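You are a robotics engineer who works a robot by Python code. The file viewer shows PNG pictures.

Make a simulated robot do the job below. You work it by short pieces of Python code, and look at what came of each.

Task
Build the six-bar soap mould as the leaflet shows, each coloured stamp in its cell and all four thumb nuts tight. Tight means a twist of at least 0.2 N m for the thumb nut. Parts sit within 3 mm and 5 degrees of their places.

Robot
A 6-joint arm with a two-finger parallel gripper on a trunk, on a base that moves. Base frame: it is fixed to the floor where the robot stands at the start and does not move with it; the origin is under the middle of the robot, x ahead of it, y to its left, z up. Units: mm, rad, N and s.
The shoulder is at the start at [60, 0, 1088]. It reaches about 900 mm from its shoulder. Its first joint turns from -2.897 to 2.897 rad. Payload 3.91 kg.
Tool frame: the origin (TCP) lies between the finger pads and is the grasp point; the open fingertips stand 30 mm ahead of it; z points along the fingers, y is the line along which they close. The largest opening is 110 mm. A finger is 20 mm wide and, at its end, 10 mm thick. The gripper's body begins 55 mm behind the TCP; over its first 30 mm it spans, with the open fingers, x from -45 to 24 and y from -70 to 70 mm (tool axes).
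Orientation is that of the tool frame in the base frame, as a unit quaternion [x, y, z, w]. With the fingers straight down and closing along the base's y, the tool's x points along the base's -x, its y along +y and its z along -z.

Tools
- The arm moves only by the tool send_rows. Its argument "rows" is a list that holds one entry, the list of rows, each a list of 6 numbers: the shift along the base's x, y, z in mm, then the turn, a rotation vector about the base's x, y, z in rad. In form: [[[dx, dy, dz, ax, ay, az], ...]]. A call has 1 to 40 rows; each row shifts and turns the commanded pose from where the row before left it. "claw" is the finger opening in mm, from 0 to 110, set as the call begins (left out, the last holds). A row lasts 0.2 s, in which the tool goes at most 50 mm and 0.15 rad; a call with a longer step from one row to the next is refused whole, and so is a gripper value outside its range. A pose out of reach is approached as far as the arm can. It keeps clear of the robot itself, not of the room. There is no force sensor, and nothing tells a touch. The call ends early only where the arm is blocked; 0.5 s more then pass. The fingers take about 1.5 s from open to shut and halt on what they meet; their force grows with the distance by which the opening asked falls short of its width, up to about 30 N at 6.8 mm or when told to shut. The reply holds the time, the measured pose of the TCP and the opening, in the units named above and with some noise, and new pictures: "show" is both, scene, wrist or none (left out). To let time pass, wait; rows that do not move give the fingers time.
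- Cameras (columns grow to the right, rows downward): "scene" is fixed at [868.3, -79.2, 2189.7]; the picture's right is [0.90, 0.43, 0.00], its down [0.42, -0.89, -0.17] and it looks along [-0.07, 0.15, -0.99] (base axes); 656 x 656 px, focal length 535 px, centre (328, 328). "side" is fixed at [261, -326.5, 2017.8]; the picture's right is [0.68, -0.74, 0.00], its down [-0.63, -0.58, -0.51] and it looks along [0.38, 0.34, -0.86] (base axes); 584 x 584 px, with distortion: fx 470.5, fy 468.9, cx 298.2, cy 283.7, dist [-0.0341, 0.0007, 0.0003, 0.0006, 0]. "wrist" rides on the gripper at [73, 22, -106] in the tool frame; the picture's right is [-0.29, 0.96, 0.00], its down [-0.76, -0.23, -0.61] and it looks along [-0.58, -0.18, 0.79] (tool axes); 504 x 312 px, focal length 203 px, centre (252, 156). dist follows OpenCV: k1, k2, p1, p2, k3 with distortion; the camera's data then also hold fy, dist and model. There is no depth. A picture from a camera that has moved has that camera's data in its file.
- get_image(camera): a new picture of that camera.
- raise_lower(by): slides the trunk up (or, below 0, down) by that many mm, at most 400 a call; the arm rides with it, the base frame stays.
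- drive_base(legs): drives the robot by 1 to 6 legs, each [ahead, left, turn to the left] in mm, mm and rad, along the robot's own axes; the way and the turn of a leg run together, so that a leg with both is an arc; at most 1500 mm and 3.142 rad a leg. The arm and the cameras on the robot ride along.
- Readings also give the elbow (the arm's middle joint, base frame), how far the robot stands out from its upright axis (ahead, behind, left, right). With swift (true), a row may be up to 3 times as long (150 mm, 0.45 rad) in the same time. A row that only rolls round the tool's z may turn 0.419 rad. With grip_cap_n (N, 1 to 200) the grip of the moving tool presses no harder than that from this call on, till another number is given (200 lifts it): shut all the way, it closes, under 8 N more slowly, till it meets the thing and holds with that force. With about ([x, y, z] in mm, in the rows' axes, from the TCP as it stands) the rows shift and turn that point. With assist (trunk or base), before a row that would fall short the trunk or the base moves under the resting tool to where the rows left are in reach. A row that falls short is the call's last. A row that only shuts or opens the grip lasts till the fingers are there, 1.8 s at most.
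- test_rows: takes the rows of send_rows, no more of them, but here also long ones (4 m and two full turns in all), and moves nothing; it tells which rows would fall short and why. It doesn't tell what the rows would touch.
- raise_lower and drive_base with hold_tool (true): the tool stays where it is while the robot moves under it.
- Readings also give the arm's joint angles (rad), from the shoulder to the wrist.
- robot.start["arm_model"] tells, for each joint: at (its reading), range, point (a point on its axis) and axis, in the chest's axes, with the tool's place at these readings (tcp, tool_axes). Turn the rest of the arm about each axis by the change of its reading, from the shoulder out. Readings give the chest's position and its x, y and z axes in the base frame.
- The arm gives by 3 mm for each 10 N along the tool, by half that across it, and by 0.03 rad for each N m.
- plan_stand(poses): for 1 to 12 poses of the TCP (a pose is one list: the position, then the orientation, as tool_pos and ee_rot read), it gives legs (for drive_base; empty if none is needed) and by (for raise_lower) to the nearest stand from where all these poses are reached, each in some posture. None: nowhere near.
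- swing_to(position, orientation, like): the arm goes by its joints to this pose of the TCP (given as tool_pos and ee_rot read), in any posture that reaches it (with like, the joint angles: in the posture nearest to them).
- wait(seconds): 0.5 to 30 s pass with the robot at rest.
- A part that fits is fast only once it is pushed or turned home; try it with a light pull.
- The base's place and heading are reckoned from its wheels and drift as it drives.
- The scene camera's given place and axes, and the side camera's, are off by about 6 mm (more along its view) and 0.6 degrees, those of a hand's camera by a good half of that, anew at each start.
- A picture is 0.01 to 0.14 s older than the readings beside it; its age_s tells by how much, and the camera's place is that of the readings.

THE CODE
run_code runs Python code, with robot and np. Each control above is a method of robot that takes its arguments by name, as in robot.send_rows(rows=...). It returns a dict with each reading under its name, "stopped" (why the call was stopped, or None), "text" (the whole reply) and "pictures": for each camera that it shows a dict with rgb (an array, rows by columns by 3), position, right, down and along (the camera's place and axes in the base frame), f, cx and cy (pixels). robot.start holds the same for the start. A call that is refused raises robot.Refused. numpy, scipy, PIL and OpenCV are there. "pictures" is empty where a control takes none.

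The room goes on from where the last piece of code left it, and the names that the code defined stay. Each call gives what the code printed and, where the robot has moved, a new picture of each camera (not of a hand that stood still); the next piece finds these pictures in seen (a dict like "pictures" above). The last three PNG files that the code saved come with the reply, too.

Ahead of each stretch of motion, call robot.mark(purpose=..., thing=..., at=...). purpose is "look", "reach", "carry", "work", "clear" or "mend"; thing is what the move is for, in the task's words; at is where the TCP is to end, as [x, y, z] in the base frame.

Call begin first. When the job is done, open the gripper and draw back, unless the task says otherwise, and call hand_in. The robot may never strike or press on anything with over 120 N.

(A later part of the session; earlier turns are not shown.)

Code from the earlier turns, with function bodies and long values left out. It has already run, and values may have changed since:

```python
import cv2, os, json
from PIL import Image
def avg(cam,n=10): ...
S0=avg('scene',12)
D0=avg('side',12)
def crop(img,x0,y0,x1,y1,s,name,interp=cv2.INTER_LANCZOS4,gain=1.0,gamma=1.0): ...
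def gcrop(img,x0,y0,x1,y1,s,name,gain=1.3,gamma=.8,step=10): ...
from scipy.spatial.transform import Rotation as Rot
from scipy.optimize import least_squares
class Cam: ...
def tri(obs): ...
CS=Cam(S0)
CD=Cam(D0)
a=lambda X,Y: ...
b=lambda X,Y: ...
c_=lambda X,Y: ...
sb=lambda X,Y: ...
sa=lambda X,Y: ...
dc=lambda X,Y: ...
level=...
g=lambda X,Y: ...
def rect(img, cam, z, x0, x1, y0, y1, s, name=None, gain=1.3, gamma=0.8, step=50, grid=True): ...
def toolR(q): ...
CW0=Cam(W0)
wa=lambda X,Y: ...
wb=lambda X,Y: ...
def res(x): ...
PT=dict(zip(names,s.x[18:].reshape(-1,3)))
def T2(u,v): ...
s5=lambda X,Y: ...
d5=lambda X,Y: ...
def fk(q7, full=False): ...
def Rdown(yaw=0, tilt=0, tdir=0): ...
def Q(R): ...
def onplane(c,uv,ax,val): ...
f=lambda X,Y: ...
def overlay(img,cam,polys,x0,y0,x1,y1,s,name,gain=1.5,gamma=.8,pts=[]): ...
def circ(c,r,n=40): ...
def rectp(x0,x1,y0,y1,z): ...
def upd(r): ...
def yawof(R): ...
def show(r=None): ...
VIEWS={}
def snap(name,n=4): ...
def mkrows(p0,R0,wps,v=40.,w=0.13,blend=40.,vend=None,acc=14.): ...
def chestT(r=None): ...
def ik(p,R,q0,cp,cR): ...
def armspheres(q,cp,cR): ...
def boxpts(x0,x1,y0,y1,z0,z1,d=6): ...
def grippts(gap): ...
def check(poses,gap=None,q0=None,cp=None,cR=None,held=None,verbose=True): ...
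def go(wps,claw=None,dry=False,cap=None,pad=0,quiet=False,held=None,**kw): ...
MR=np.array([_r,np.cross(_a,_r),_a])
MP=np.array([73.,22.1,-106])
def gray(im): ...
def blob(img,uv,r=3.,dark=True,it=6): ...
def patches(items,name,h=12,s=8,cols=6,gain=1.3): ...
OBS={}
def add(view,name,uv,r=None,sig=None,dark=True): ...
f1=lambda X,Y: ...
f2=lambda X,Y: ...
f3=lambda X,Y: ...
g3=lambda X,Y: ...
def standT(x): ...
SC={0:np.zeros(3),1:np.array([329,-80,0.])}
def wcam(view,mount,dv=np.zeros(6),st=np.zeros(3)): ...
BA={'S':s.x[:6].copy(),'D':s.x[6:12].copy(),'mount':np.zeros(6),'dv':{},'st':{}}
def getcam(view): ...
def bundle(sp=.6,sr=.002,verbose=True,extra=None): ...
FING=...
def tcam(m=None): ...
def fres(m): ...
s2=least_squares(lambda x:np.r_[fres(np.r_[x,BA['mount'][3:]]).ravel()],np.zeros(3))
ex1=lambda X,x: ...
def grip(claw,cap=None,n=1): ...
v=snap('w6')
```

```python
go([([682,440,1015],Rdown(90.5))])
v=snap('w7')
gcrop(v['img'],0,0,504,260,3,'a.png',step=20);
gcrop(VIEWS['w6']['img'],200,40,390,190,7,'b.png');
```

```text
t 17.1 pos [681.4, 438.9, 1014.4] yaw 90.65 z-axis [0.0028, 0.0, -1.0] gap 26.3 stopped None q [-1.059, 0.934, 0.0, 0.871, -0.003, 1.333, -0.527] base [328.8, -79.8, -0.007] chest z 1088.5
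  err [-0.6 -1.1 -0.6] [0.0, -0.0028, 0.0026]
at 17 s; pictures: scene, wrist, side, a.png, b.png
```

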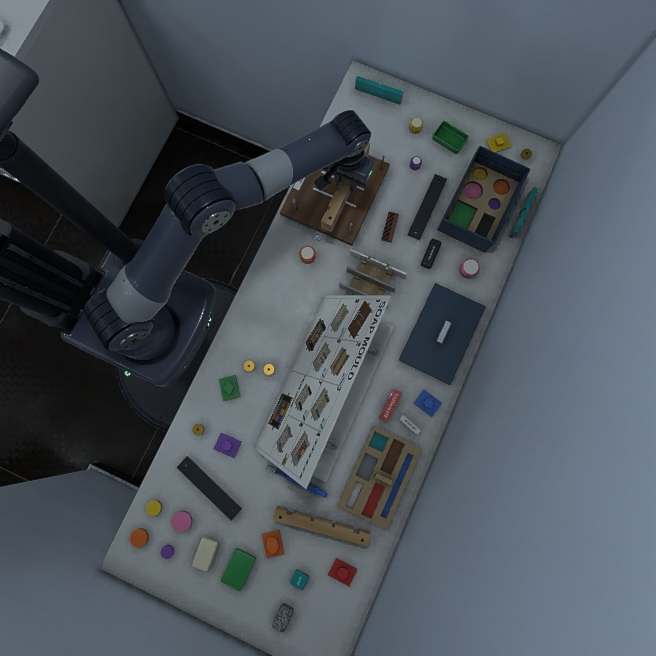

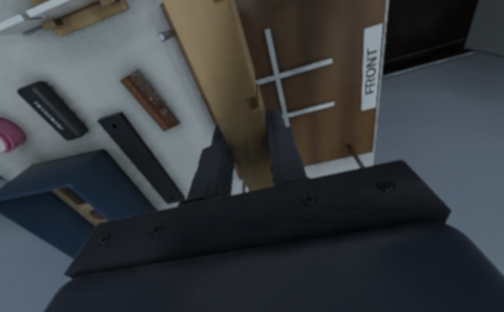

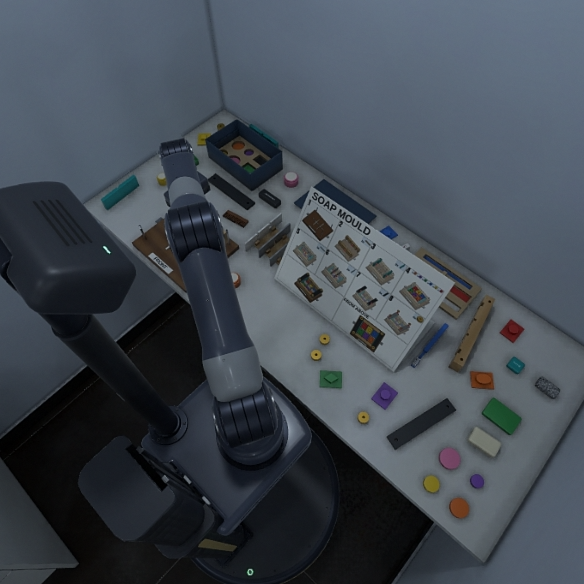

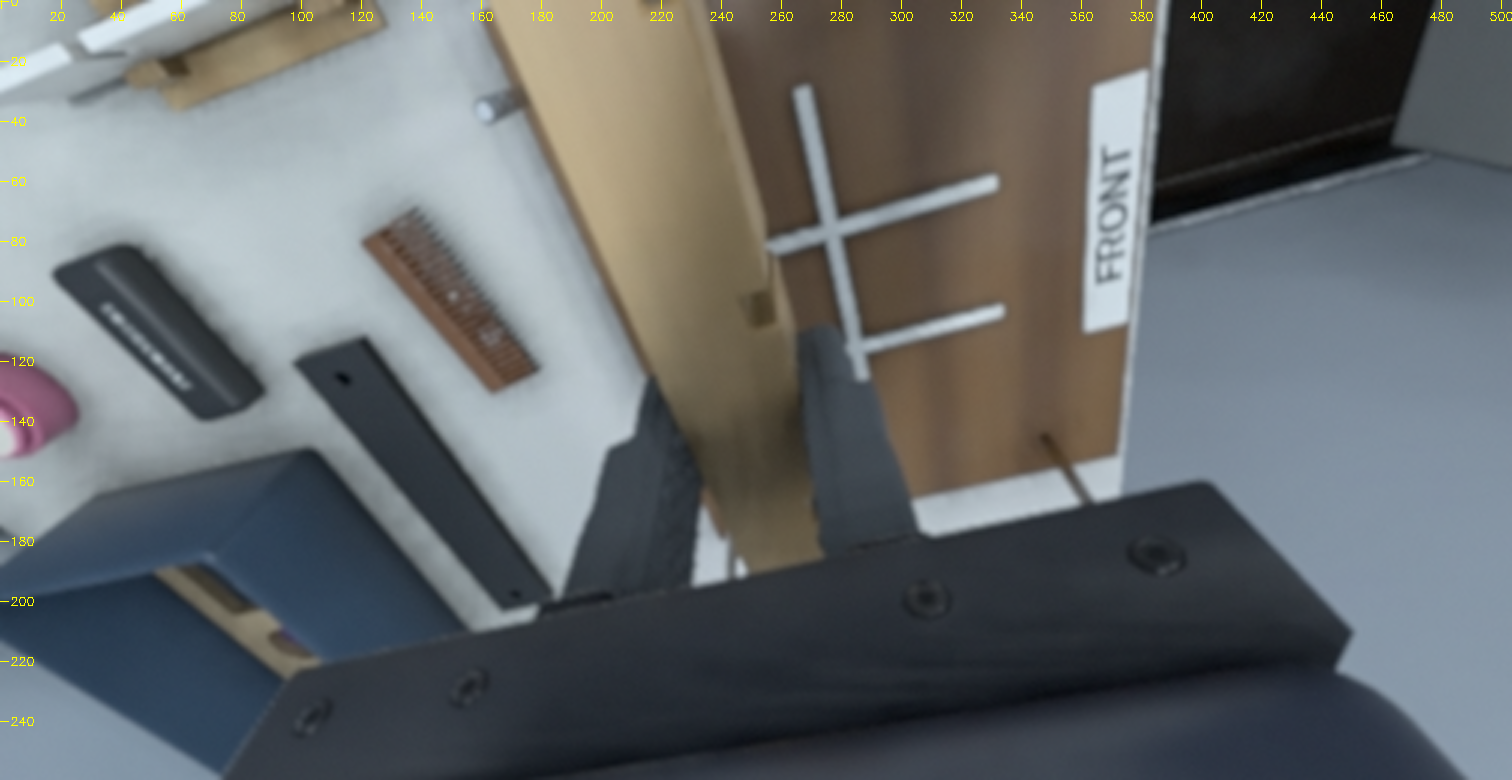

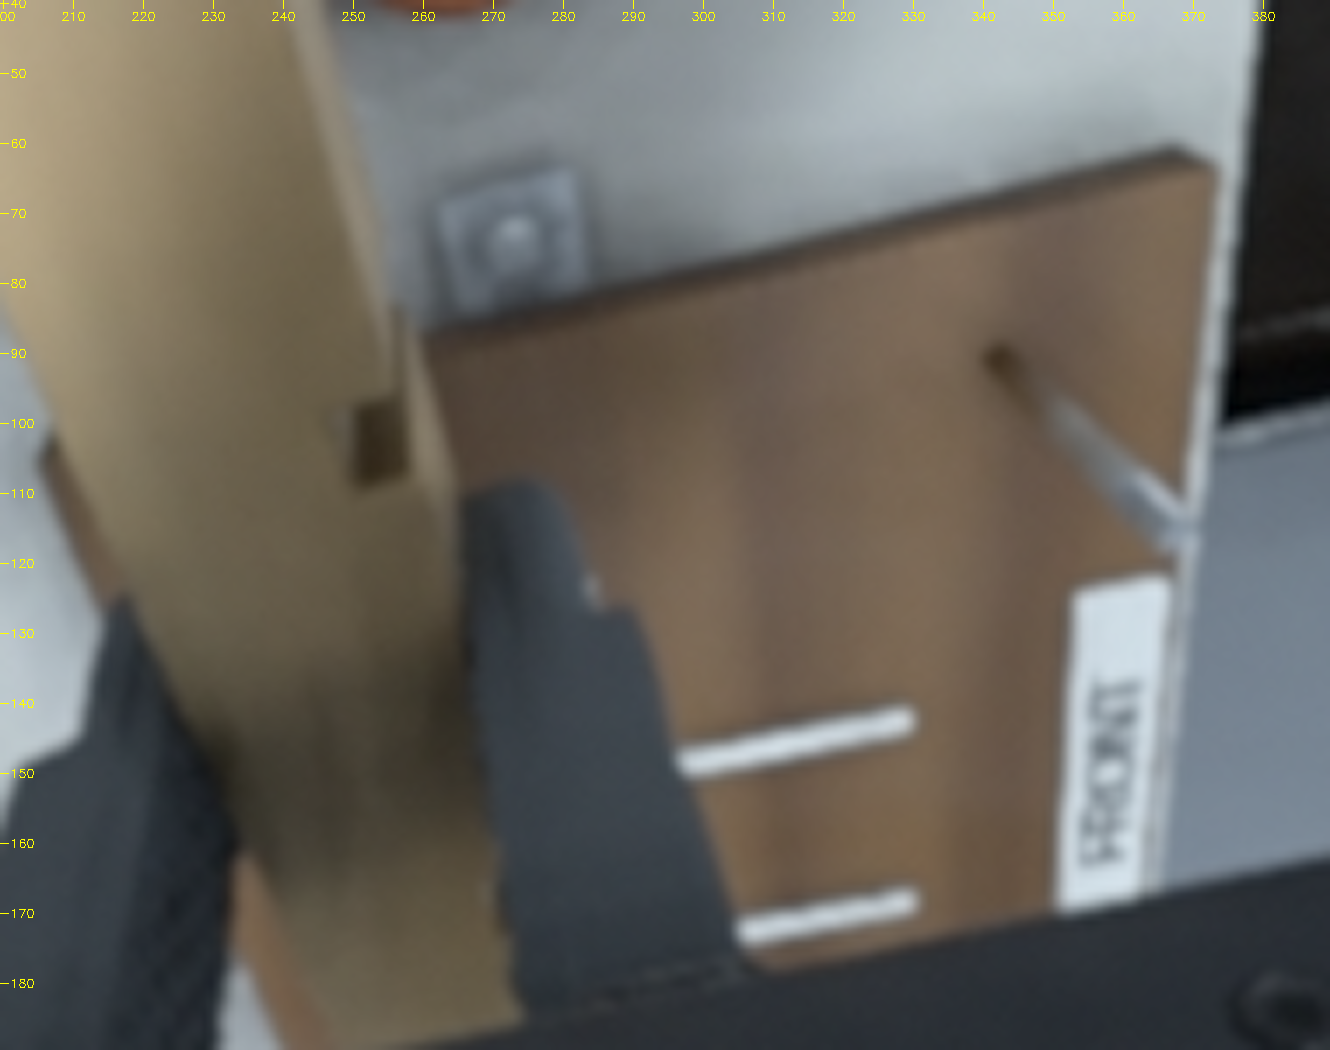

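```python
from scipy.ndimage import map_coordinates, gaussian_filter1d
PAR={};PRI={};BLK={}
def par(n,val,sig=None,mean=None):
    PAR[n]=np.atleast_1d(np.array(val,float)).copy(); PRI[n]=(np.atleast_1d(np.array(val if mean is None else mean,float)).copy(),np.ones_like(PAR[n])*(1e3 if sig is None else np.array(sig,float)))
def rv(v): return cv2.Rodrigues(np.asarray(v,float))[0]
def Rz(a): c,s_=np.cos(a),np.sin(a); return np.array([[c,-s_,0],[s_,c,0],[0,0,1.]])
class LC(Cam):
    def __init__(s,b,p,R): s.p=p;s.R=R;s.fx=b.fx;s.fy=b.fy;s.cx=b.cx;s.cy=b.cy;s.d=b.d
def img_of(v): return S0['rgb'] if v=='S' else D0['rgb'] if v=='D' else VIEWS[v]['img']
def camdeps(v,tool=False):
    if tool: return ['mount']
    if v in('S','D'): return [v]
    if 'fixed' in VIEWS[v]: return [VIEWS[v]['fixed']]
    return ['mount','dv_'+v,'st%d'%VIEWS[v]['stand']]
def toolpose(v,P=None):
    P=P or PAR; w=VIEWS[v]; c=w['cam']; dv=P['dv_'+v]; st=P['st%d'%w['stand']]
    Rt=c.R.T@MR; pt=c.p-Rt@MP+dv[:3]; Rs=Rz(st[2]); o=SC[w['stand']]
    return Rs@(pt-o)+o+[st[0],st[1],0],Rs@rv(dv[3:])@Rt
def cam(v,P=None,tool=False):
    P=P or PAR
    if not tool and (v in('S','D') or 'fixed' in VIEWS[v]):
        k=v if v in('S','D') else VIEWS[v]['fixed']; b=CS if k=='S' else CD; x=P[k]; return LC(b,b.p+x[:3],b.R@rv(x[3:]).T)
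    m=P['mount']; p=MP+m[:3]; R=MR@rv(m[3:]).T
    if tool: return LC(CW0,p,R)
    pt,Rt=toolpose(v,P); return LC(CW0,pt+Rt@p,R@Rt.T)
def regview(v,sp=.6,sr=.002):
    par('dv_'+v,BA['dv'].get(v,np.zeros(6)),[sp]*3+[sr]*3,np.zeros(6))
    k='st%d'%VIEWS[v]['stand']
    if k not in PAR: par(k,BA['st'].get(VIEWS[v]['stand'],np.zeros(3)),[8,8,.015],np.zeros(3))
def solve(free=None,it=8,verbose=False,keys=None):
    blks={k:b for k,b in BLK.items() if (keys is None or keys(k)) and (free is None or any(d in free for d in b[0]))}
    used=[n for n in PAR if (free is None or n in free) and any(n in b[0] for b in blks.values())]
    off={};N=0
    for n in used: off[n]=N;N+=len(PAR[n])
    for i in range(it):
        H=np.zeros((N,N));g=np.zeros(N);cost=0;nr=0
        for k,(deps,fn) in blks.items():
            r=np.atleast_1d(fn(PAR)); w=1/np.sqrt(1+(r/2)**2); cost+=(r*r*w).sum(); nr+=len(r); J=[];ix=[]
            for d in deps:
                if d not in off: continue
                for j in range(len(PAR[d])):
                    o=PAR[d][j]; PAR[d][j]=o+1e-5; J.append((np.atleast_1d(fn(PAR))-r)/1e-5); PAR[d][j]=o; ix.append(off[d]+j)
            J=np.array(J).T; H[np.ix_(ix,ix)]+=J.T@(J*w[:,None]); g[ix]+=J.T@(r*w)
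        for n in used:
            m,sg=PRI[n]; ix=np.arange(off[n],off[n]+len(m)); H[ix,ix]+=1/sg**2; g[ix]+=(PAR[n]-m)/sg**2
        dx=-np.linalg.solve(H,g)
        for n in used: PAR[n]+=dx[off[n]:off[n]+len(PAR[n])]
        if dx@H@dx<.02: break
    C=np.linalg.inv(H); SD.update({n:np.sqrt(np.diag(C))[off[n]:off[n]+len(PAR[n])] for n in used})
    if verbose: print('cost %.1f nres %d npar %d it %d'%(cost,nr,N,i))
SD={}
def worst(n=10,keys=None):
    l=[(np.sqrt(np.mean(np.atleast_1d(fn(PAR))**2)),np.mean(fn(PAR)),k) for k,(d,fn) in BLK.items() if keys is None or keys(k)]
    print([(k,round(a_,1),round(m,1)) for a_,m,k in sorted(l,key=lambda t:-t[0])[:n]])
def obs_pt(v,key,deps,fn,uv,sig,tool=False):
    uv=np.array(uv,float); BLK[v,key]=(camdeps(v,tool)+deps,lambda P:(cam(v,P,tool).proj(fn(P))-uv)/sig)
def sample(img,uv): 
    return np.stack([map_coordinates(img[...,c],[uv[...,1]-.5,uv[...,0]-.5],order=1,mode='nearest') for c in range(3)],-1)
# gripper mask (tool-fixed occluders)
def gmask(gap,extra=[]):
    c=cam(None,tool=True); m=np.zeros((312,504),np.uint8)
    cv2.fillPoly(m,[np.array([(40,312),(63,274),(98,220),(403,157),(452,210),(504,280),(504,312)],np.int32)],1)
    h=gap/2
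    for s_ in(1,-1):
        for (t,z0,z1) in((11,0,31),(17,-58,3),(18,-58,-42)):
            cv2.fillConvexPoly(m,cv2.convexHull(c.proj(boxpts(-11,11,*sorted([s_*(h-.5),s_*(h+t)]),z0,z1,200)).astype(np.int32)),1)
    for E in extra: cv2.fillConvexPoly(m,cv2.convexHull(c.proj(E).astype(np.int32)),1)
    return cv2.dilate(m,np.ones((5,5),np.uint8))
def findline(v,A,B,kind='edge',rng=3.,tool=False,step=2.5,mask=True,pol=None,minc=3.):
    c=cam(v,tool=tool); img=img_of(v); t=np.linspace(0,1,400); Pp=np.array(A)+t[:,None]*(np.array(B)-A)
    Pp=Pp[((Pp-c.p)@c.R[2])>20]
    if len(Pp)<3: return np.zeros((0,2))
    U=c.proj(Pp); Ls=np.r_[0,np.cumsum(np.linalg.norm(np.diff(U,axis=0),axis=1))]; n=max(2,int(Ls[-1]/step)); sN=np.linspace(0,Ls[-1],min(n,2000))
    uv=np.stack([np.interp(sN,Ls,U[:,0]),np.interp(sN,Ls,U[:,1])],1); d=(U[-1]-U[0]); d/=np.linalg.norm(d); nr=np.array([-d[1],d[0]])
    H,W=img.shape[:2]; ok=(uv[:,0]>3)&(uv[:,0]<W-3)&(uv[:,1]>3)&(uv[:,1]<H-3); uv=uv[ok]
    if mask and v in VIEWS and 'mask' in VIEWS[v] and len(uv): uv=uv[VIEWS[v]['mask' if mask is True else mask][uv[:,1].astype(int),uv[:,0].astype(int)]==0]
    out=[]; o=np.arange(-rng-4,rng+4.01,.125)
    for u in uv:
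        pr=np.mean([sample(img,u+k*d+o[:,None]*nr) for k in(-.7,0,.7)],0)
        if kind=='edge':
            gq=gaussian_filter1d(pr,5,axis=0,order=1)*8
            sc=np.linalg.norm(gq,axis=1)/1.7 if pol is None else gq@np.array(pol,float)
        else:
            sc=-gaussian_filter1d(pr.mean(1),12,order=2)*64*(1 if kind=='ridge' else -1)
        m=np.abs(o)<=rng; i=np.argmax(np.where(m,sc,-1e9))
        if abs(o[i])>rng-.1 or sc[i]<minc: continue
        dd=(sc[i-1]-sc[i+1])/(2*(sc[i-1]-2*sc[i]+sc[i+1])); out.append(u+(o[i]+dd*.125)*nr)
    return np.array(out).reshape(-1,2)
MEAS={}
def obs_line(v,key,deps,fn,kind='edge',rng=3.,sig=.15,tool=False,**kw):
    A,B=fn(PAR); uv=findline(v,A,B,kind,rng,tool,**kw)
    BLK.pop((v,key),None); MEAS.pop((v,key),None)
    if len(uv)<2: return 0
    MEAS[v,key]=uv; b=cam(v,tool=tool); rays=b.ray(uv)@b.R.T; rays/=rays[:,2:]; sg=sig*np.sqrt(max(1,len(uv)/3))
    def f(P):
        c=cam(v,P,tool); A,B=fn(P); nrm=np.cross(c.R@(A-c.p),c.R@(B-c.p)); return rays@nrm/np.hypot(nrm[0],nrm[1])*c.fx/sg
    BLK[v,key]=(camdeps(v,tool)+deps,f); return len(uv)
def showmeas(v,x0,y0,x1,y1,s,name,polys=[],tool=False,gain=1.4):
    im=overlay(img_of(v),cam(v,tool=tool),polys,x0,y0,x1,y1,s,None,gain=gain)
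    for (vv,k),uv in MEAS.items():
        if vv==v:
            for u in uv: cv2.circle(im,tuple(np.round(((u-[x0,y0])*s-.5)*16).astype(int).tolist()),20,(255,0,255),-1,cv2.LINE_AA,4)
    Image.fromarray(im).save(name)
# ---- populate
par('S',BA['S'],[8]*3+[.007]*3,np.zeros(6)); par('D',BA['D'],[8]*3+[.007]*3,np.zeros(6)); par('mount',BA['mount'],[3]*3+[.005]*3,np.zeros(6)); par('st1',[0,0,0],[1e-3,1e-3,1e-6])
for v in VIEWS: regview(v)
boardnames=level[0]+level[1]
par('board',[652.1,474,873.3,0.006]); par('bdim',[25.9,78.2,98.4,71,62,74])  # half pitch, stud x,y,h, line half lengths
par('bedge',[-115,93,121.5]); 
def Bw(P,x,y,z=0): b=P['board']; return b[:3]+Rz(b[3])@np.array([x,y,z],float)
def bpt(k):
    def f(P):
        p,sx,sy,h,lx,ly=P['bdim']; xf,xb,yl=P['bedge']
        T={'cross1':(0,p,0),'cross2':(0,-p,0),'l1':(0,ly,0),'l2':(0,-ly,0),'l3':(-lx,p,0),'l4':(lx,p,0),'l5':(-lx,-p,0),'l6':(lx,-p,0),'bFL':(xf,yl,0),'bBR':(xb,-yl,0),'bFR':(xf,-yl,0)}
        if k in T: return Bw(P,*T[k])
        return Bw(P,sx*(1 if k[1]=='B' else -1),sy*(1 if k[2]=='L' else -1),h*(k[3]=='t'))
    return f
BD=['board','bdim','bedge']
cnt={}
for v,k in OBS: cnt[k]=cnt.get(k,0)+1
for (v,k),(uv,sg) in OBS.items():
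    if k in boardnames: obs_pt(v,k,BD,bpt(k),uv,max(sg,.3)*(2 if k[0]=='s' and k[3]=='b' else 1))
    elif cnt[k]>1:
        if 'p_'+k not in PAR: par('p_'+k,PT[k])
        obs_pt(v,k,['p_'+k],(lambda k:lambda P:P['p_'+k])(k),uv,sg)
for i,g in enumerate(level[2:]):
    BLK['lev',i]=(['p_'+k for k in g],(lambda g:lambda P:(lambda z:(z-z.mean())/.15)(np.array([P['p_'+k][2] for k in g])))(g))
for a_,b_,j in(('w1h1','w1h2',2),('w2h1','w2h2',2),('b1h1','b1h2',1),('b2h1','b2h2',1)):
    BLK['eq',a_]=(['p_'+a_,'p_'+b_,'bdim'],(lambda a_,b_,j:lambda P:(np.linalg.norm(P['p_'+a_]-P['p_'+b_])-2*P['bdim'][j])/.15)(a_,b_,j))
par('fing',[10,30],[.7,.01])
for i,(g,x,s_,uv) in enumerate(FING): obs_pt('T','f%d'%i,['fing'],(lambda g,x,s_:lambda P:np.array([np.sign(x)*P['fing'][0],s_*g/2,P['fing'][1]]))(g,x,s_),uv,.7,tool=True)
def ptobs(v,k,uv,r=None,sig=None,dark=True):
    if r: uv=blob(img_of(v),uv,r,dark)
    sig=sig or (.15 if r else .35)
    if k in boardnames: obs_pt(v,k,BD,bpt(k),uv,sig)
    else: obs_pt(v,k,['p_'+k],lambda P:P['p_'+k],uv,sig)
h6=lambda X,Y:(200+X/7,40+Y/7)
ptobs('w6','screw',h6(515,243),sig=.5);ptobs('w6','l5',h6(915,719));ptobs('w6','l3',h6(917,900));ptobs('w6','bFR',h6(1216,168),sig=.5);ptobs('w6','sFRb',h6(998,358),sig=.7);ptobs('w6','orjar',g3(791,53),sig=.6);ptobs('w6','pjar',g3(149,559),sig=.6);ptobs('w6','b2h2',g3(461,529),2.5,sig=.3)
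ptobs('w7','cross2',g3(832,231));ptobs('w7','l2',g3(801,86));ptobs('w7','l5',g3(998,182));ptobs('w7','l3',g3(1005,310));ptobs('w7','sBRt',g3(485,110),sig=.5);ptobs('w7','b2h2',g3(344,378),2.5,sig=.3);ptobs('w7','b2h1',g3(515,594),2,sig=.3);ptobs('w7','bFL',g3(1117,456),sig=.5)
import time; t0=time.time(); solve(verbose=True); print(time.time()-t0); worst()
def rep(*ns):
    for n in ns: print(n,np.round(PAR[n],4).tolist(),'sd',np.round(SD.get(n,0),3).tolist())
rep('mount','board','bdim','bedge','fing','p_w1h1',*['dv_'+v for v in VIEWS])
```

```text
cost 172.2 nres 362 npar 177 it 4
1.71415376663208
[(('D', 'bFL'), np.float64(2.2), np.float64(-2.0)), (('w1', 'orange'), np.float64(2.2), np.float64(0.5)), (('w2', 'bFR'), np.float64(2.2), np.float64(2.2)), (('w7', 'bFL'), np.float64(2.1), np.float64(1.4)), (('D', 'bFR'), np.float64(2.0), np.float64(-1.9)), (('S', 'sBRt'), np.float64(1.9), np.float64(1.7)), (('T', 'f6'), np.float64(1.7), np.float64(-1.0)), (('S', 'bFL'), np.float64(1.7), np.float64(-0.2)), (('w7', 'sBRt'), np.float64(1.6), np.float64(1.1)), (('S', 'screw'), np.float64(1.5), np.float64(-0.9))]
mount [-1.6121, -0.1159, 4.8869, -0.0069, -0.0053, -0.005] sd [0.417, 0.335, 0.552, 0.001, 0.002, 0.002]
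board [650.4079, 469.3088, 876.1846, 0.0105] sd [0.572, 0.746, 0.943, 0.002]
bdim [25.4325, 77.9185, 97.9642, 68.514, 61.9387, 74.2865] sd [0.186, 0.199, 0.19, 0.571, 0.249, 0.32]
bedge [-111.7432, 92.7413, 121.7122] sd [0.39, 0.634, 0.376]
fing [9.4523, 29.9999] sd [0.216, 0.01]
p_w1h1 [612.8732, 201.121, 902.3809] sd [0.453, 0.585, 0.932]
dv_w0 [0.036, 0.0099, 0.1537, -0.0009, -0.0003, -0.0002] sd [0.598, 0.598, 0.53, 0.002, 0.002, 0.002]
dv_w1 [-0.2595, 0.6276, 0.1692, 0.0014, -0.0005, 0.0002] sd [0.534, 0.529, 0.474, 0.002, 0.002, 0.001]
dv_w2 [0.1755, -0.9721, -0.029, 0.0025, 0.0009, -0.0004] sd [0.457, 0.438, 0.477, 0.001, 0.002, 0.001]
dv_w3 [-0.3685, 0.2379, 0.1356, 0.0006, 0.0007, 0.0003] sd [0.432, 0.508, 0.524, 0.002, 0.002, 0.002]
dv_w4 [0.0, 0.0, 0.0, 0.0, 0.0, 0.0] sd 0
dv_w5 [0.0, 0.0, 0.0, 0.0, 0.0, 0.0] sd 0
dv_w6 [0.0342, 0.3361, -0.4923, -0.0009, -0.0024, 0.0001] sd [0.447, 0.449, 0.475, 0.002, 0.002, 0.001]
dv_w7 [0.2207, -0.2622, 0.0964, -0.0013, -0.0002, 0.0011] sd [0.478, 0.499, 0.454, 0.002, 0.002, 0.001]
at 17 s; pictures: none, as the robot has not moved
```

```python
def bline(x0,y0,x1,y1,z=0):
    return lambda P:(Bw(P,*[e(P) if callable(e) else e for e in (x0,y0,z)]),Bw(P,*[e(P) if callable(e) else e for e in (x1,y1,z)]))
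pp=lambda s_:(lambda P:s_*P['bdim'][0]); 
par('label',[-110,-92,46.5]); par('bth',[14.],[3])
def board_lines(v,rng=2.5,which=None,sig=.15):
    Ls={'cx1':(bline(-57,pp(1),-8,pp(1)),'ridge'),'cx2':(bline(8,pp(1),57,pp(1)),'ridge'),'cx3':(bline(-57,pp(-1),-8,pp(-1)),'ridge'),'cx4':(bline(8,pp(-1),57,pp(-1)),'ridge'),
        'cy1':(bline(0,-69,0,-33),'ridge'),'cy2':(bline(0,-18,0,18),'ridge'),'cy3':(bline(0,33,0,69),'ridge'),
        'lab':(bline(lambda P:P['label'][1],-41,lambda P:P['label'][1],41),'edge'),
        'labL':(bline(-107,lambda P:P['label'][2],-95,lambda P:P['label'][2]),'edge'),'labR':(bline(-107,lambda P:-P['label'][2],-95,lambda P:-P['label'][2]),'edge'),
        'eL':(bline(-105,lambda P:P['bedge'][2],85,lambda P:P['bedge'][2]),'edge'),'eB':(bline(lambda P:P['bedge'][1],-115,lambda P:P['bedge'][1],115),'edge')}
    n={}
    for k,(fn,kind) in Ls.items():
        if which is None or k in which: n[k]=obs_line(v,k,BD+['label'],fn,kind,rng,sig)
    return n
wallbox=boxpts(-116,116,-14.5,14.5,4,48,300)
held1=boxpts(-40,78,-14.5,14.5,4,48,300)
for v in('w6','w7'):
    VIEWS[v]['mask']=gmask(26.3,[boxpts(-116,100,-14.5,14.5,4,48,300)]); VIEWS[v]['mask2']=gmask(26.3)
for v in('w3','w4','w2'): VIEWS[v]['mask']=gmask(55.6)
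print(board_lines('w7',which=['cx1','cx3','cx4','cy1','cy2','lab','labL','labR','eL']),board_lines('w6',which=['cx1','cx3','lab','labR']))
for v in('S','D'): print(board_lines(v,1.5,which=['cx1','cx2','cx3','cx4','cy1','cy2','cy3']))
solve(verbose=True); worst(); rep('mount','board','bdim','bedge','label')
showmeas('w7',140,0,400,200,5,'a.png',polys=[[bpt('s'+k+'b')(PAR),bpt('s'+k+'t')(PAR)] for k in('FL','BL','BR')])
def trect(v,z,x0,x1,y0,y1,s,name,step=10,gain=1.6,gamma=.8):
    # picture rectified on the tool plane z; image up = tool +x, image right = tool +y
    c=cam(v,tool=True); xs=x1-(np.arange(int((x1-x0)*s))+.5)/s; ys=y0+(np.arange(int((y1-y0)*s))+.5)/s
    Y,X=np.meshgrid(ys,xs); uv=c.proj(np.stack([X,Y,np.full_like(X,z)],-1)).astype(np.float32)-.5
    im=cv2.remap(img_of(v).astype(np.float32),uv[...,0],uv[...,1],cv2.INTER_CUBIC); im=(255*np.clip(im*gain/255,0,1)**gamma).astype(np.uint8).copy()
    for y in range(int(np.ceil(y0/step))*step,int(y1),step): u=int((y-y0)*s); cv2.line(im,(u,0),(u,8),(255,255,0),1); cv2.putText(im,str(y),(u-8,20),0,.4,(255,255,0),1)
    for x in range(int(np.ceil(x0/step))*step,int(x1),step): w=int((x1-x)*s); cv2.line(im,(0,w),(8,w),(255,255,0),1); cv2.putText(im,str(x),(10,w+4),0,.4,(255,255,0),1)
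    if name: Image.fromarray(im).save(name)
    return im
Image.fromarray(np.hstack([trect(v,5.5,-50,85,-25,25,8,None) for v in('w4','w5','w6','w7')])).save('b.png')
```

```text
{'cx1': 16, 'cx3': 18, 'cx4': 4, 'cy1': 14, 'cy2': 11, 'lab': 28, 'labL': 4, 'labR': 5, 'eL': 21} {'cx1': 5, 'cx3': 8, 'lab': 14, 'labR': 3}
{'cx1': 7, 'cx2': 7, 'cx3': 7, 'cx4': 7, 'cy1': 5, 'cy2': 5, 'cy3': 5}
{'cx1': 6, 'cx2': 6, 'cx3': 6, 'cx4': 6, 'cy1': 4, 'cy2': 4, 'cy3': 4}
cost 262.2 nres 592 npar 180 it 4
[(('D', 'bFR'), np.float64(3.8), np.float64(-3.7)), (('w2', 'bFR'), np.float64(3.1), np.float64(3.1)), (('w6', 'bFR'), np.float64(3.0), np.float64(2.0)), (('w7', 'sBRt'), np.float64(2.9), np.float64(2.4)), (('D', 'bBR'), np.float64(2.8), np.float64(-2.7)), (('S', 'bFR'), np.float64(2.4), np.float64(-1.6)), (('w6', 'labR'), np.float64(2.3), np.float64(2.2)), (('w1', 'orange'), np.float64(2.2), np.float64(0.6)), (('S', 'bBR'), np.float64(2.1), np.float64(-1.3)), (('S', 'sBRt'), np.float64(2.1), np.float64(1.9))]
mount [-1.4517, -0.4468, 5.0043, -0.0087, -0.0067, -0.0055] sd [0.405, 0.327, 0.55, 0.001, 0.002, 0.002]
board [650.1513, 470.0845, 876.7354, 0.0123] sd [0.546, 0.73, 0.904, 0.002]
bdim [25.6381, 78.1403, 98.158, 67.7146, 62.0096, 74.5494] sd [0.071, 0.197, 0.184, 0.505, 0.222, 0.295]
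bedge [-112.1084, 92.8282, 119.9713] sd [0.359, 0.657, 0.328]
label [-110.0, -93.5599, 46.8056] sd [1000.0, 0.243, 0.128]
at 17 s; pictures: a.png, b.png
```

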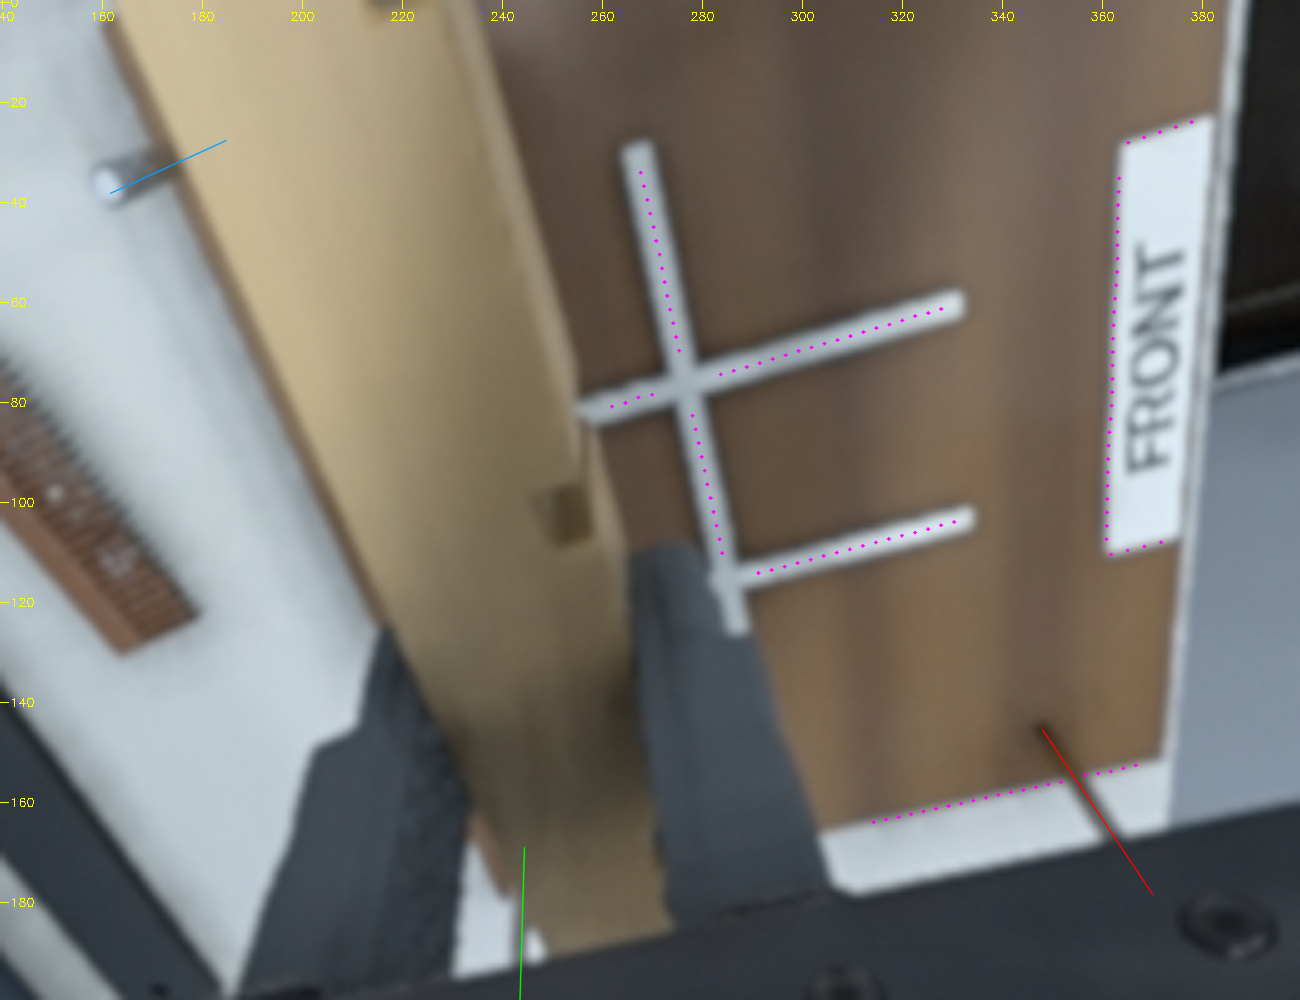

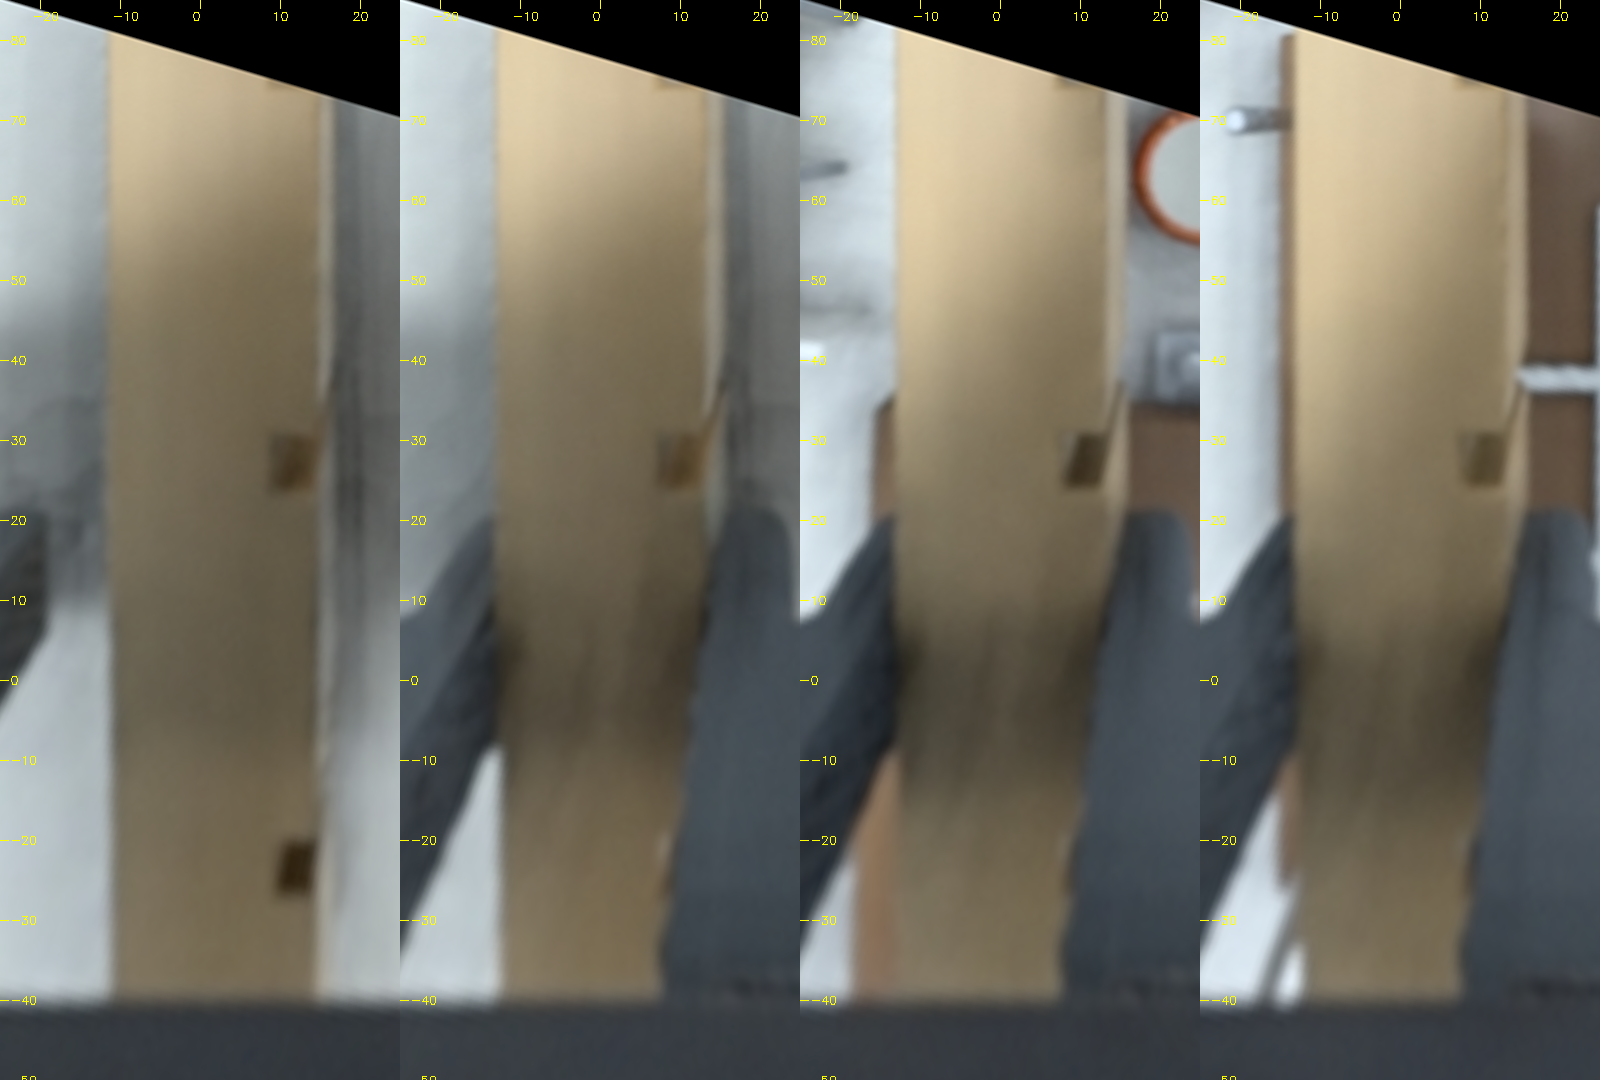

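```python
# let the printed lines and the label have a height of their own
par('zl',[0.3,0.3],[0.7,0.7]); BD=['board','bdim','bedge','zl']
_bpt=bpt
def bpt(k):
    f=_bpt(k)
    return (lambda P:f(P)+[0,0,P['zl'][0]]) if k[0] in 'cl' else f
def board_lines(v,rng=2.5,which=None,sig=.15):
    z=lambda P:P['zl'][0]; z2=lambda P:P['zl'][1]
    Ls={'cx1':(bline(-57,pp(1),-8,pp(1),z),'ridge'),'cx2':(bline(8,pp(1),57,pp(1),z),'ridge'),'cx3':(bline(-57,pp(-1),-8,pp(-1),z),'ridge'),'cx4':(bline(8,pp(-1),57,pp(-1),z),'ridge'),
        'cy1':(bline(0,-69,0,-33,z),'ridge'),'cy2':(bline(0,-18,0,18,z),'ridge'),'cy3':(bline(0,33,0,69,z),'ridge'),
        'lab':(bline(lambda P:P['label'][1],-41,lambda P:P['label'][1],41,z2),'edge'),
        'labL':(bline(-107,lambda P:P['label'][2],-95,lambda P:P['label'][2],z2),'edge'),'labR':(bline(-107,lambda P:-P['label'][2],-95,lambda P:-P['label'][2],z2),'edge'),
        'eL':(bline(-105,lambda P:P['bedge'][2],85,lambda P:P['bedge'][2]),'edge'),'eB':(bline(lambda P:P['bedge'][1],-115,lambda P:P['bedge'][1],115),'edge')}
    n={}
    for k,(fn,kind) in Ls.items():
        if which is None or k in which: n[k]=obs_line(v,k,BD+['label'],fn,kind,rng,sig*(2 if k[0]=='e' else 1))
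    return n
def stud_line(v,k,z0,z1,kind='dark',rng=2,sig=.25,**kw):
    sx=(1 if k[0]=='B' else -1); sy=(1 if k[1]=='L' else -1)
    return obs_line(v,'stud'+k,BD,lambda P:(Bw(P,sx*P['bdim'][1],sy*P['bdim'][2],z0),Bw(P,sx*P['bdim'][1],sy*P['bdim'][2],z1)),kind,rng,sig,**kw)
for (v,k),(uv,sg) in OBS.items():
    if k in boardnames: obs_pt(v,k,BD,bpt(k),uv,max(sg,.3)*(2 if (k[0]=='s' and k[3]=='b') or k[0]=='b' else 1))
ptobs('w6','l5',h6(915,719));ptobs('w6','l3',h6(917,900));ptobs('w6','bFR',h6(1216,168),sig=.8)
ptobs('w7','cross2',g3(832,231));ptobs('w7','l2',g3(801,86));ptobs('w7','l5',g3(998,182));ptobs('w7','l3',g3(1005,310));ptobs('w7','sBRt',(140+107/5,186/5),sig=.4)
board_lines('w7',which=['cx1','cx3','cx4','cy1','cy2','lab','labL','labR','eL']);board_lines('w6',which=['cx1','cx3','lab','labR'])
for v in('S','D'): board_lines(v,1.5,which=['cx1','cx2','cx3','cx4','cy1','cy2','cy3'])
print(stud_line('w7','FL',18,45),stud_line('w7','BL',22,45,mask=False,step=1.5),stud_line('w7','BR',40,55,mask=False,step=1.5,rng=3))
# wall model
par('wdim',[10,16,40,114,3.5,73.5],[1,1,2,3,1,2])  # outer, inner, height, half length, half groove, wide groove start
par('wall1',[624.5,103.5,902.4,np.radians(96.7)])
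def Ww(P,n,u,w,z=0): b=P[n]; return b[:3]+Rz(b[3])@np.array([u,w,z],float)   # u along, w toward the grooved face
for k,s_ in(('w1h1',1),('w1h2',-1)): BLK['tie',k]=(['wall1','bdim','p_'+k],(lambda k,s_:lambda P:(Ww(P,'wall1',s_*P['bdim'][2],0)-P['p_'+k])/.05)(k,s_))
for v in('w3','w4'):
    print(obs_line(v,'wo',['wall1','wdim'],lambda P:(Ww(P,'wall1',-105,-P['wdim'][0]),Ww(P,'wall1',105,-P['wdim'][0])),rng=3,sig=.2))
i4=lambda X,Y:tuple(cam('w4',tool=True).proj([85-Y/8,-25+(X%400)/8,5.5]))
gp=lambda n,s_:(lambda P:Ww(P,n,s_*P['bdim'][0],P['wdim'][1]-2.5))
obs_pt('w4','g-',['wall1','wdim','bdim'],gp('wall1',-1),i4(293,462),.4); obs_pt('w4','g+',['wall1','wdim','bdim'],gp('wall1',1),i4(297,869),.4)
obs_pt('w3','g-',['wall1','wdim','bdim'],gp('wall1',-1),f3(450,494),.4); obs_pt('w3','g+',['wall1','wdim','bdim'],gp('wall1',1),f3(549,809),.4)
BLK['ww',0]=(['wdim'],lambda P:(P['wdim'][0]+P['wdim'][1]-26.2)/.2)
solve(verbose=True); worst(); rep('mount','board','bdim','bedge','label','zl','wdim','wall1','fing','dv_w4','dv_w7')
p4,R4=toolpose('w4'); print('wall in tool at w4',R4.T@(PAR['wall1'][:3]-p4),R4.T@Rz(PAR['wall1'][3]))
showmeas('w7',140,0,400,200,5,'a.png',polys=[[bpt('s'+k+'b')(PAR),bpt('s'+k+'t')(PAR)] for k in('FL','BL','BR')])
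```

```text
3 6 3
70
65
cost 202.5 nres 753 npar 198 it 4
[(('w7', 'sBRt'), np.float64(4.0), np.float64(3.6)), (('w1', 'orange'), np.float64(2.1), np.float64(0.5)), (('w7', 'studBR'), np.float64(1.9), np.float64(-1.9)), (('S', 'sBRt'), np.float64(1.7), np.float64(1.7)), (('T', 'f6'), np.float64(1.7), np.float64(-1.0)), (('w2', 'w1h1'), np.float64(1.4), np.float64(-1.1)), (('S', 'orjar'), np.float64(1.4), np.float64(0.3)), (('w6', 'orjar'), np.float64(1.4), np.float64(1.3)), (('S', 'screw'), np.float64(1.3), np.float64(-0.9)), (('D', 'lfA'), np.float64(1.3), np.float64(0.6))]
mount [-1.477, 0.0376, 5.0535, -0.0055, -0.0065, -0.0055] sd [0.392, 0.32, 0.543, 0.001, 0.002, 0.002]
board [650.6551, 470.4221, 873.97, 0.0108] sd [0.537, 0.693, 0.894, 0.002]
bdim [25.7171, 78.2273, 97.8815, 70.1138, 62.0681, 74.754] sd [0.064, 0.161, 0.17, 0.589, 0.214, 0.284]
bedge [-112.7072, 93.1437, 121.3118] sd [0.489, 1.131, 0.419]
label [-110.0, -94.1197, 46.8672] sd [1000.0, 0.233, 0.116]
zl [2.3103, 0.7937] sd [0.348, 0.359]
wdim [10.366, 15.7068, 40.0, 114.0, 3.5, 73.5] sd [0.252, 0.27, 2.0, 3.0, 1.0, 2.0]
wall1 [624.7661, 103.8479, 901.8713, 1.6886] sd [0.391, 0.449, 0.815, 0.002]
fing [9.4593, 29.9999] sd [0.216, 0.01]
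dv_w4 [-0.4967, 0.005, 0.0286, -0.0005, -0.0001, 0.0009] sd [0.365, 0.404, 0.487, 0.002, 0.002, 0.002]
dv_w7 [0.2945, -0.2925, 0.4596, 0.0014, -0.0008, -0.0002] sd [0.463, 0.473, 0.419, 0.002, 0.002, 0.001]
wall in tool at w4 [ 0.99 -1.21  6.78] [[-1. -0. -0.]
 [-0.  1.  0.]
 [ 0.  0. -1.]]
at 17 s; pictures: a.png
```

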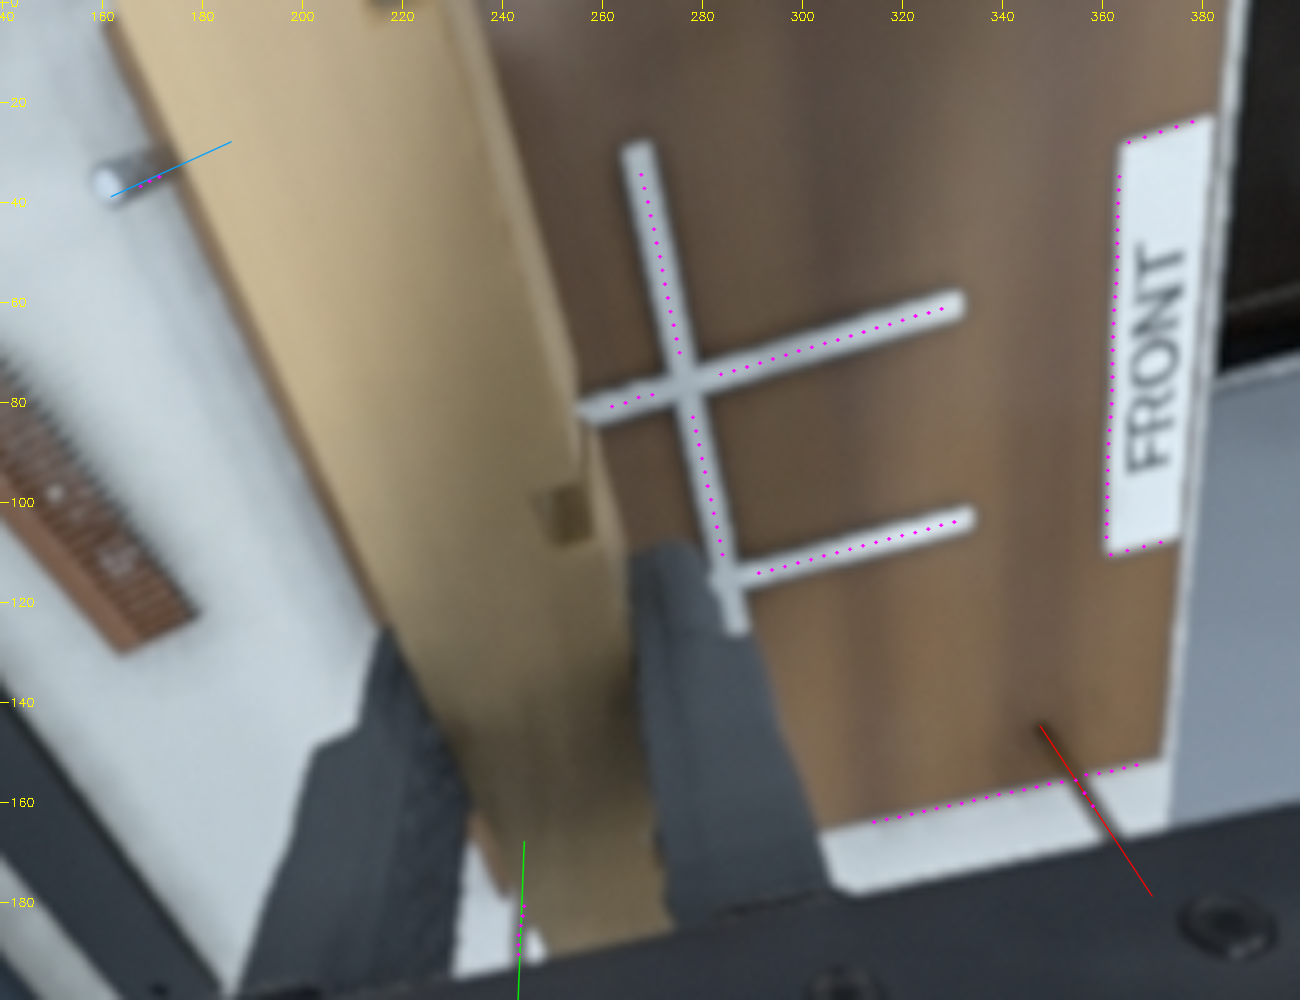

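```python
BLK.pop(('w7','studBR')); MEAS.pop(('w7','studBR'))
solve(verbose=True); worst(5); rep('mount','board','bdim','zl')
P_=PAR; t=bpt('sBRt')(P_); bb=bpt('sBRb')(P_)
im1=overlay(img_of('w7'),cam('w7'),[circ(t,3),circ(t-[0,0,20],3),[t,bb]],150,20,190,55,20,None,gain=1.4)
t=bpt('sFRt')(P_); bb=bpt('sFRb')(P_)
im2=overlay(img_of('w6'),cam('w6'),[circ(t,3),circ(bb,3),[t,bb]],335,85,375,120,20,None,gain=1.6)
Image.fromarray(np.hstack([im1,im2])).save('a.png')
its=[]
for v in 'SD':
    for k in ['sFLt','sFRt','sBLt','sBRt']: its.append((v+k,img_of(v),cam(v).proj(bpt(k)(PAR))))
    for k in ['w1h1','w1h2','w2h1','w2h2']: its.append((v+k,img_of(v),cam(v).proj(PAR['p_'+k])))
patches(its,'b.png',h=6,s=20,cols=4)
```

```text
cost 170.2 nres 750 npar 198 it 2
[(('w1', 'orange'), np.float64(2.1), np.float64(0.5)), (('S', 'sBRt'), np.float64(2.0), np.float64(1.7)), (('T', 'f6'), np.float64(1.7), np.float64(-1.0)), (('S', 'screw'), np.float64(1.5), np.float64(-0.9)), (('D', 'lfA'), np.float64(1.3), np.float64(0.6))]
mount [-1.6863, -0.0552, 4.9954, -0.0063, -0.0053, -0.0051] sd [0.39, 0.32, 0.543, 0.001, 0.002, 0.002]
board [650.6329, 469.2919, 874.9411, 0.0098] sd [0.535, 0.703, 0.902, 0.002]
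bdim [25.5491, 77.9957, 97.9854, 69.7704, 61.7756, 74.2787] sd [0.067, 0.162, 0.17, 0.584, 0.217, 0.287]
zl [2.5641, 0.9227] sd [0.35, 0.359]
at 17 s; pictures: a.png, b.png
```

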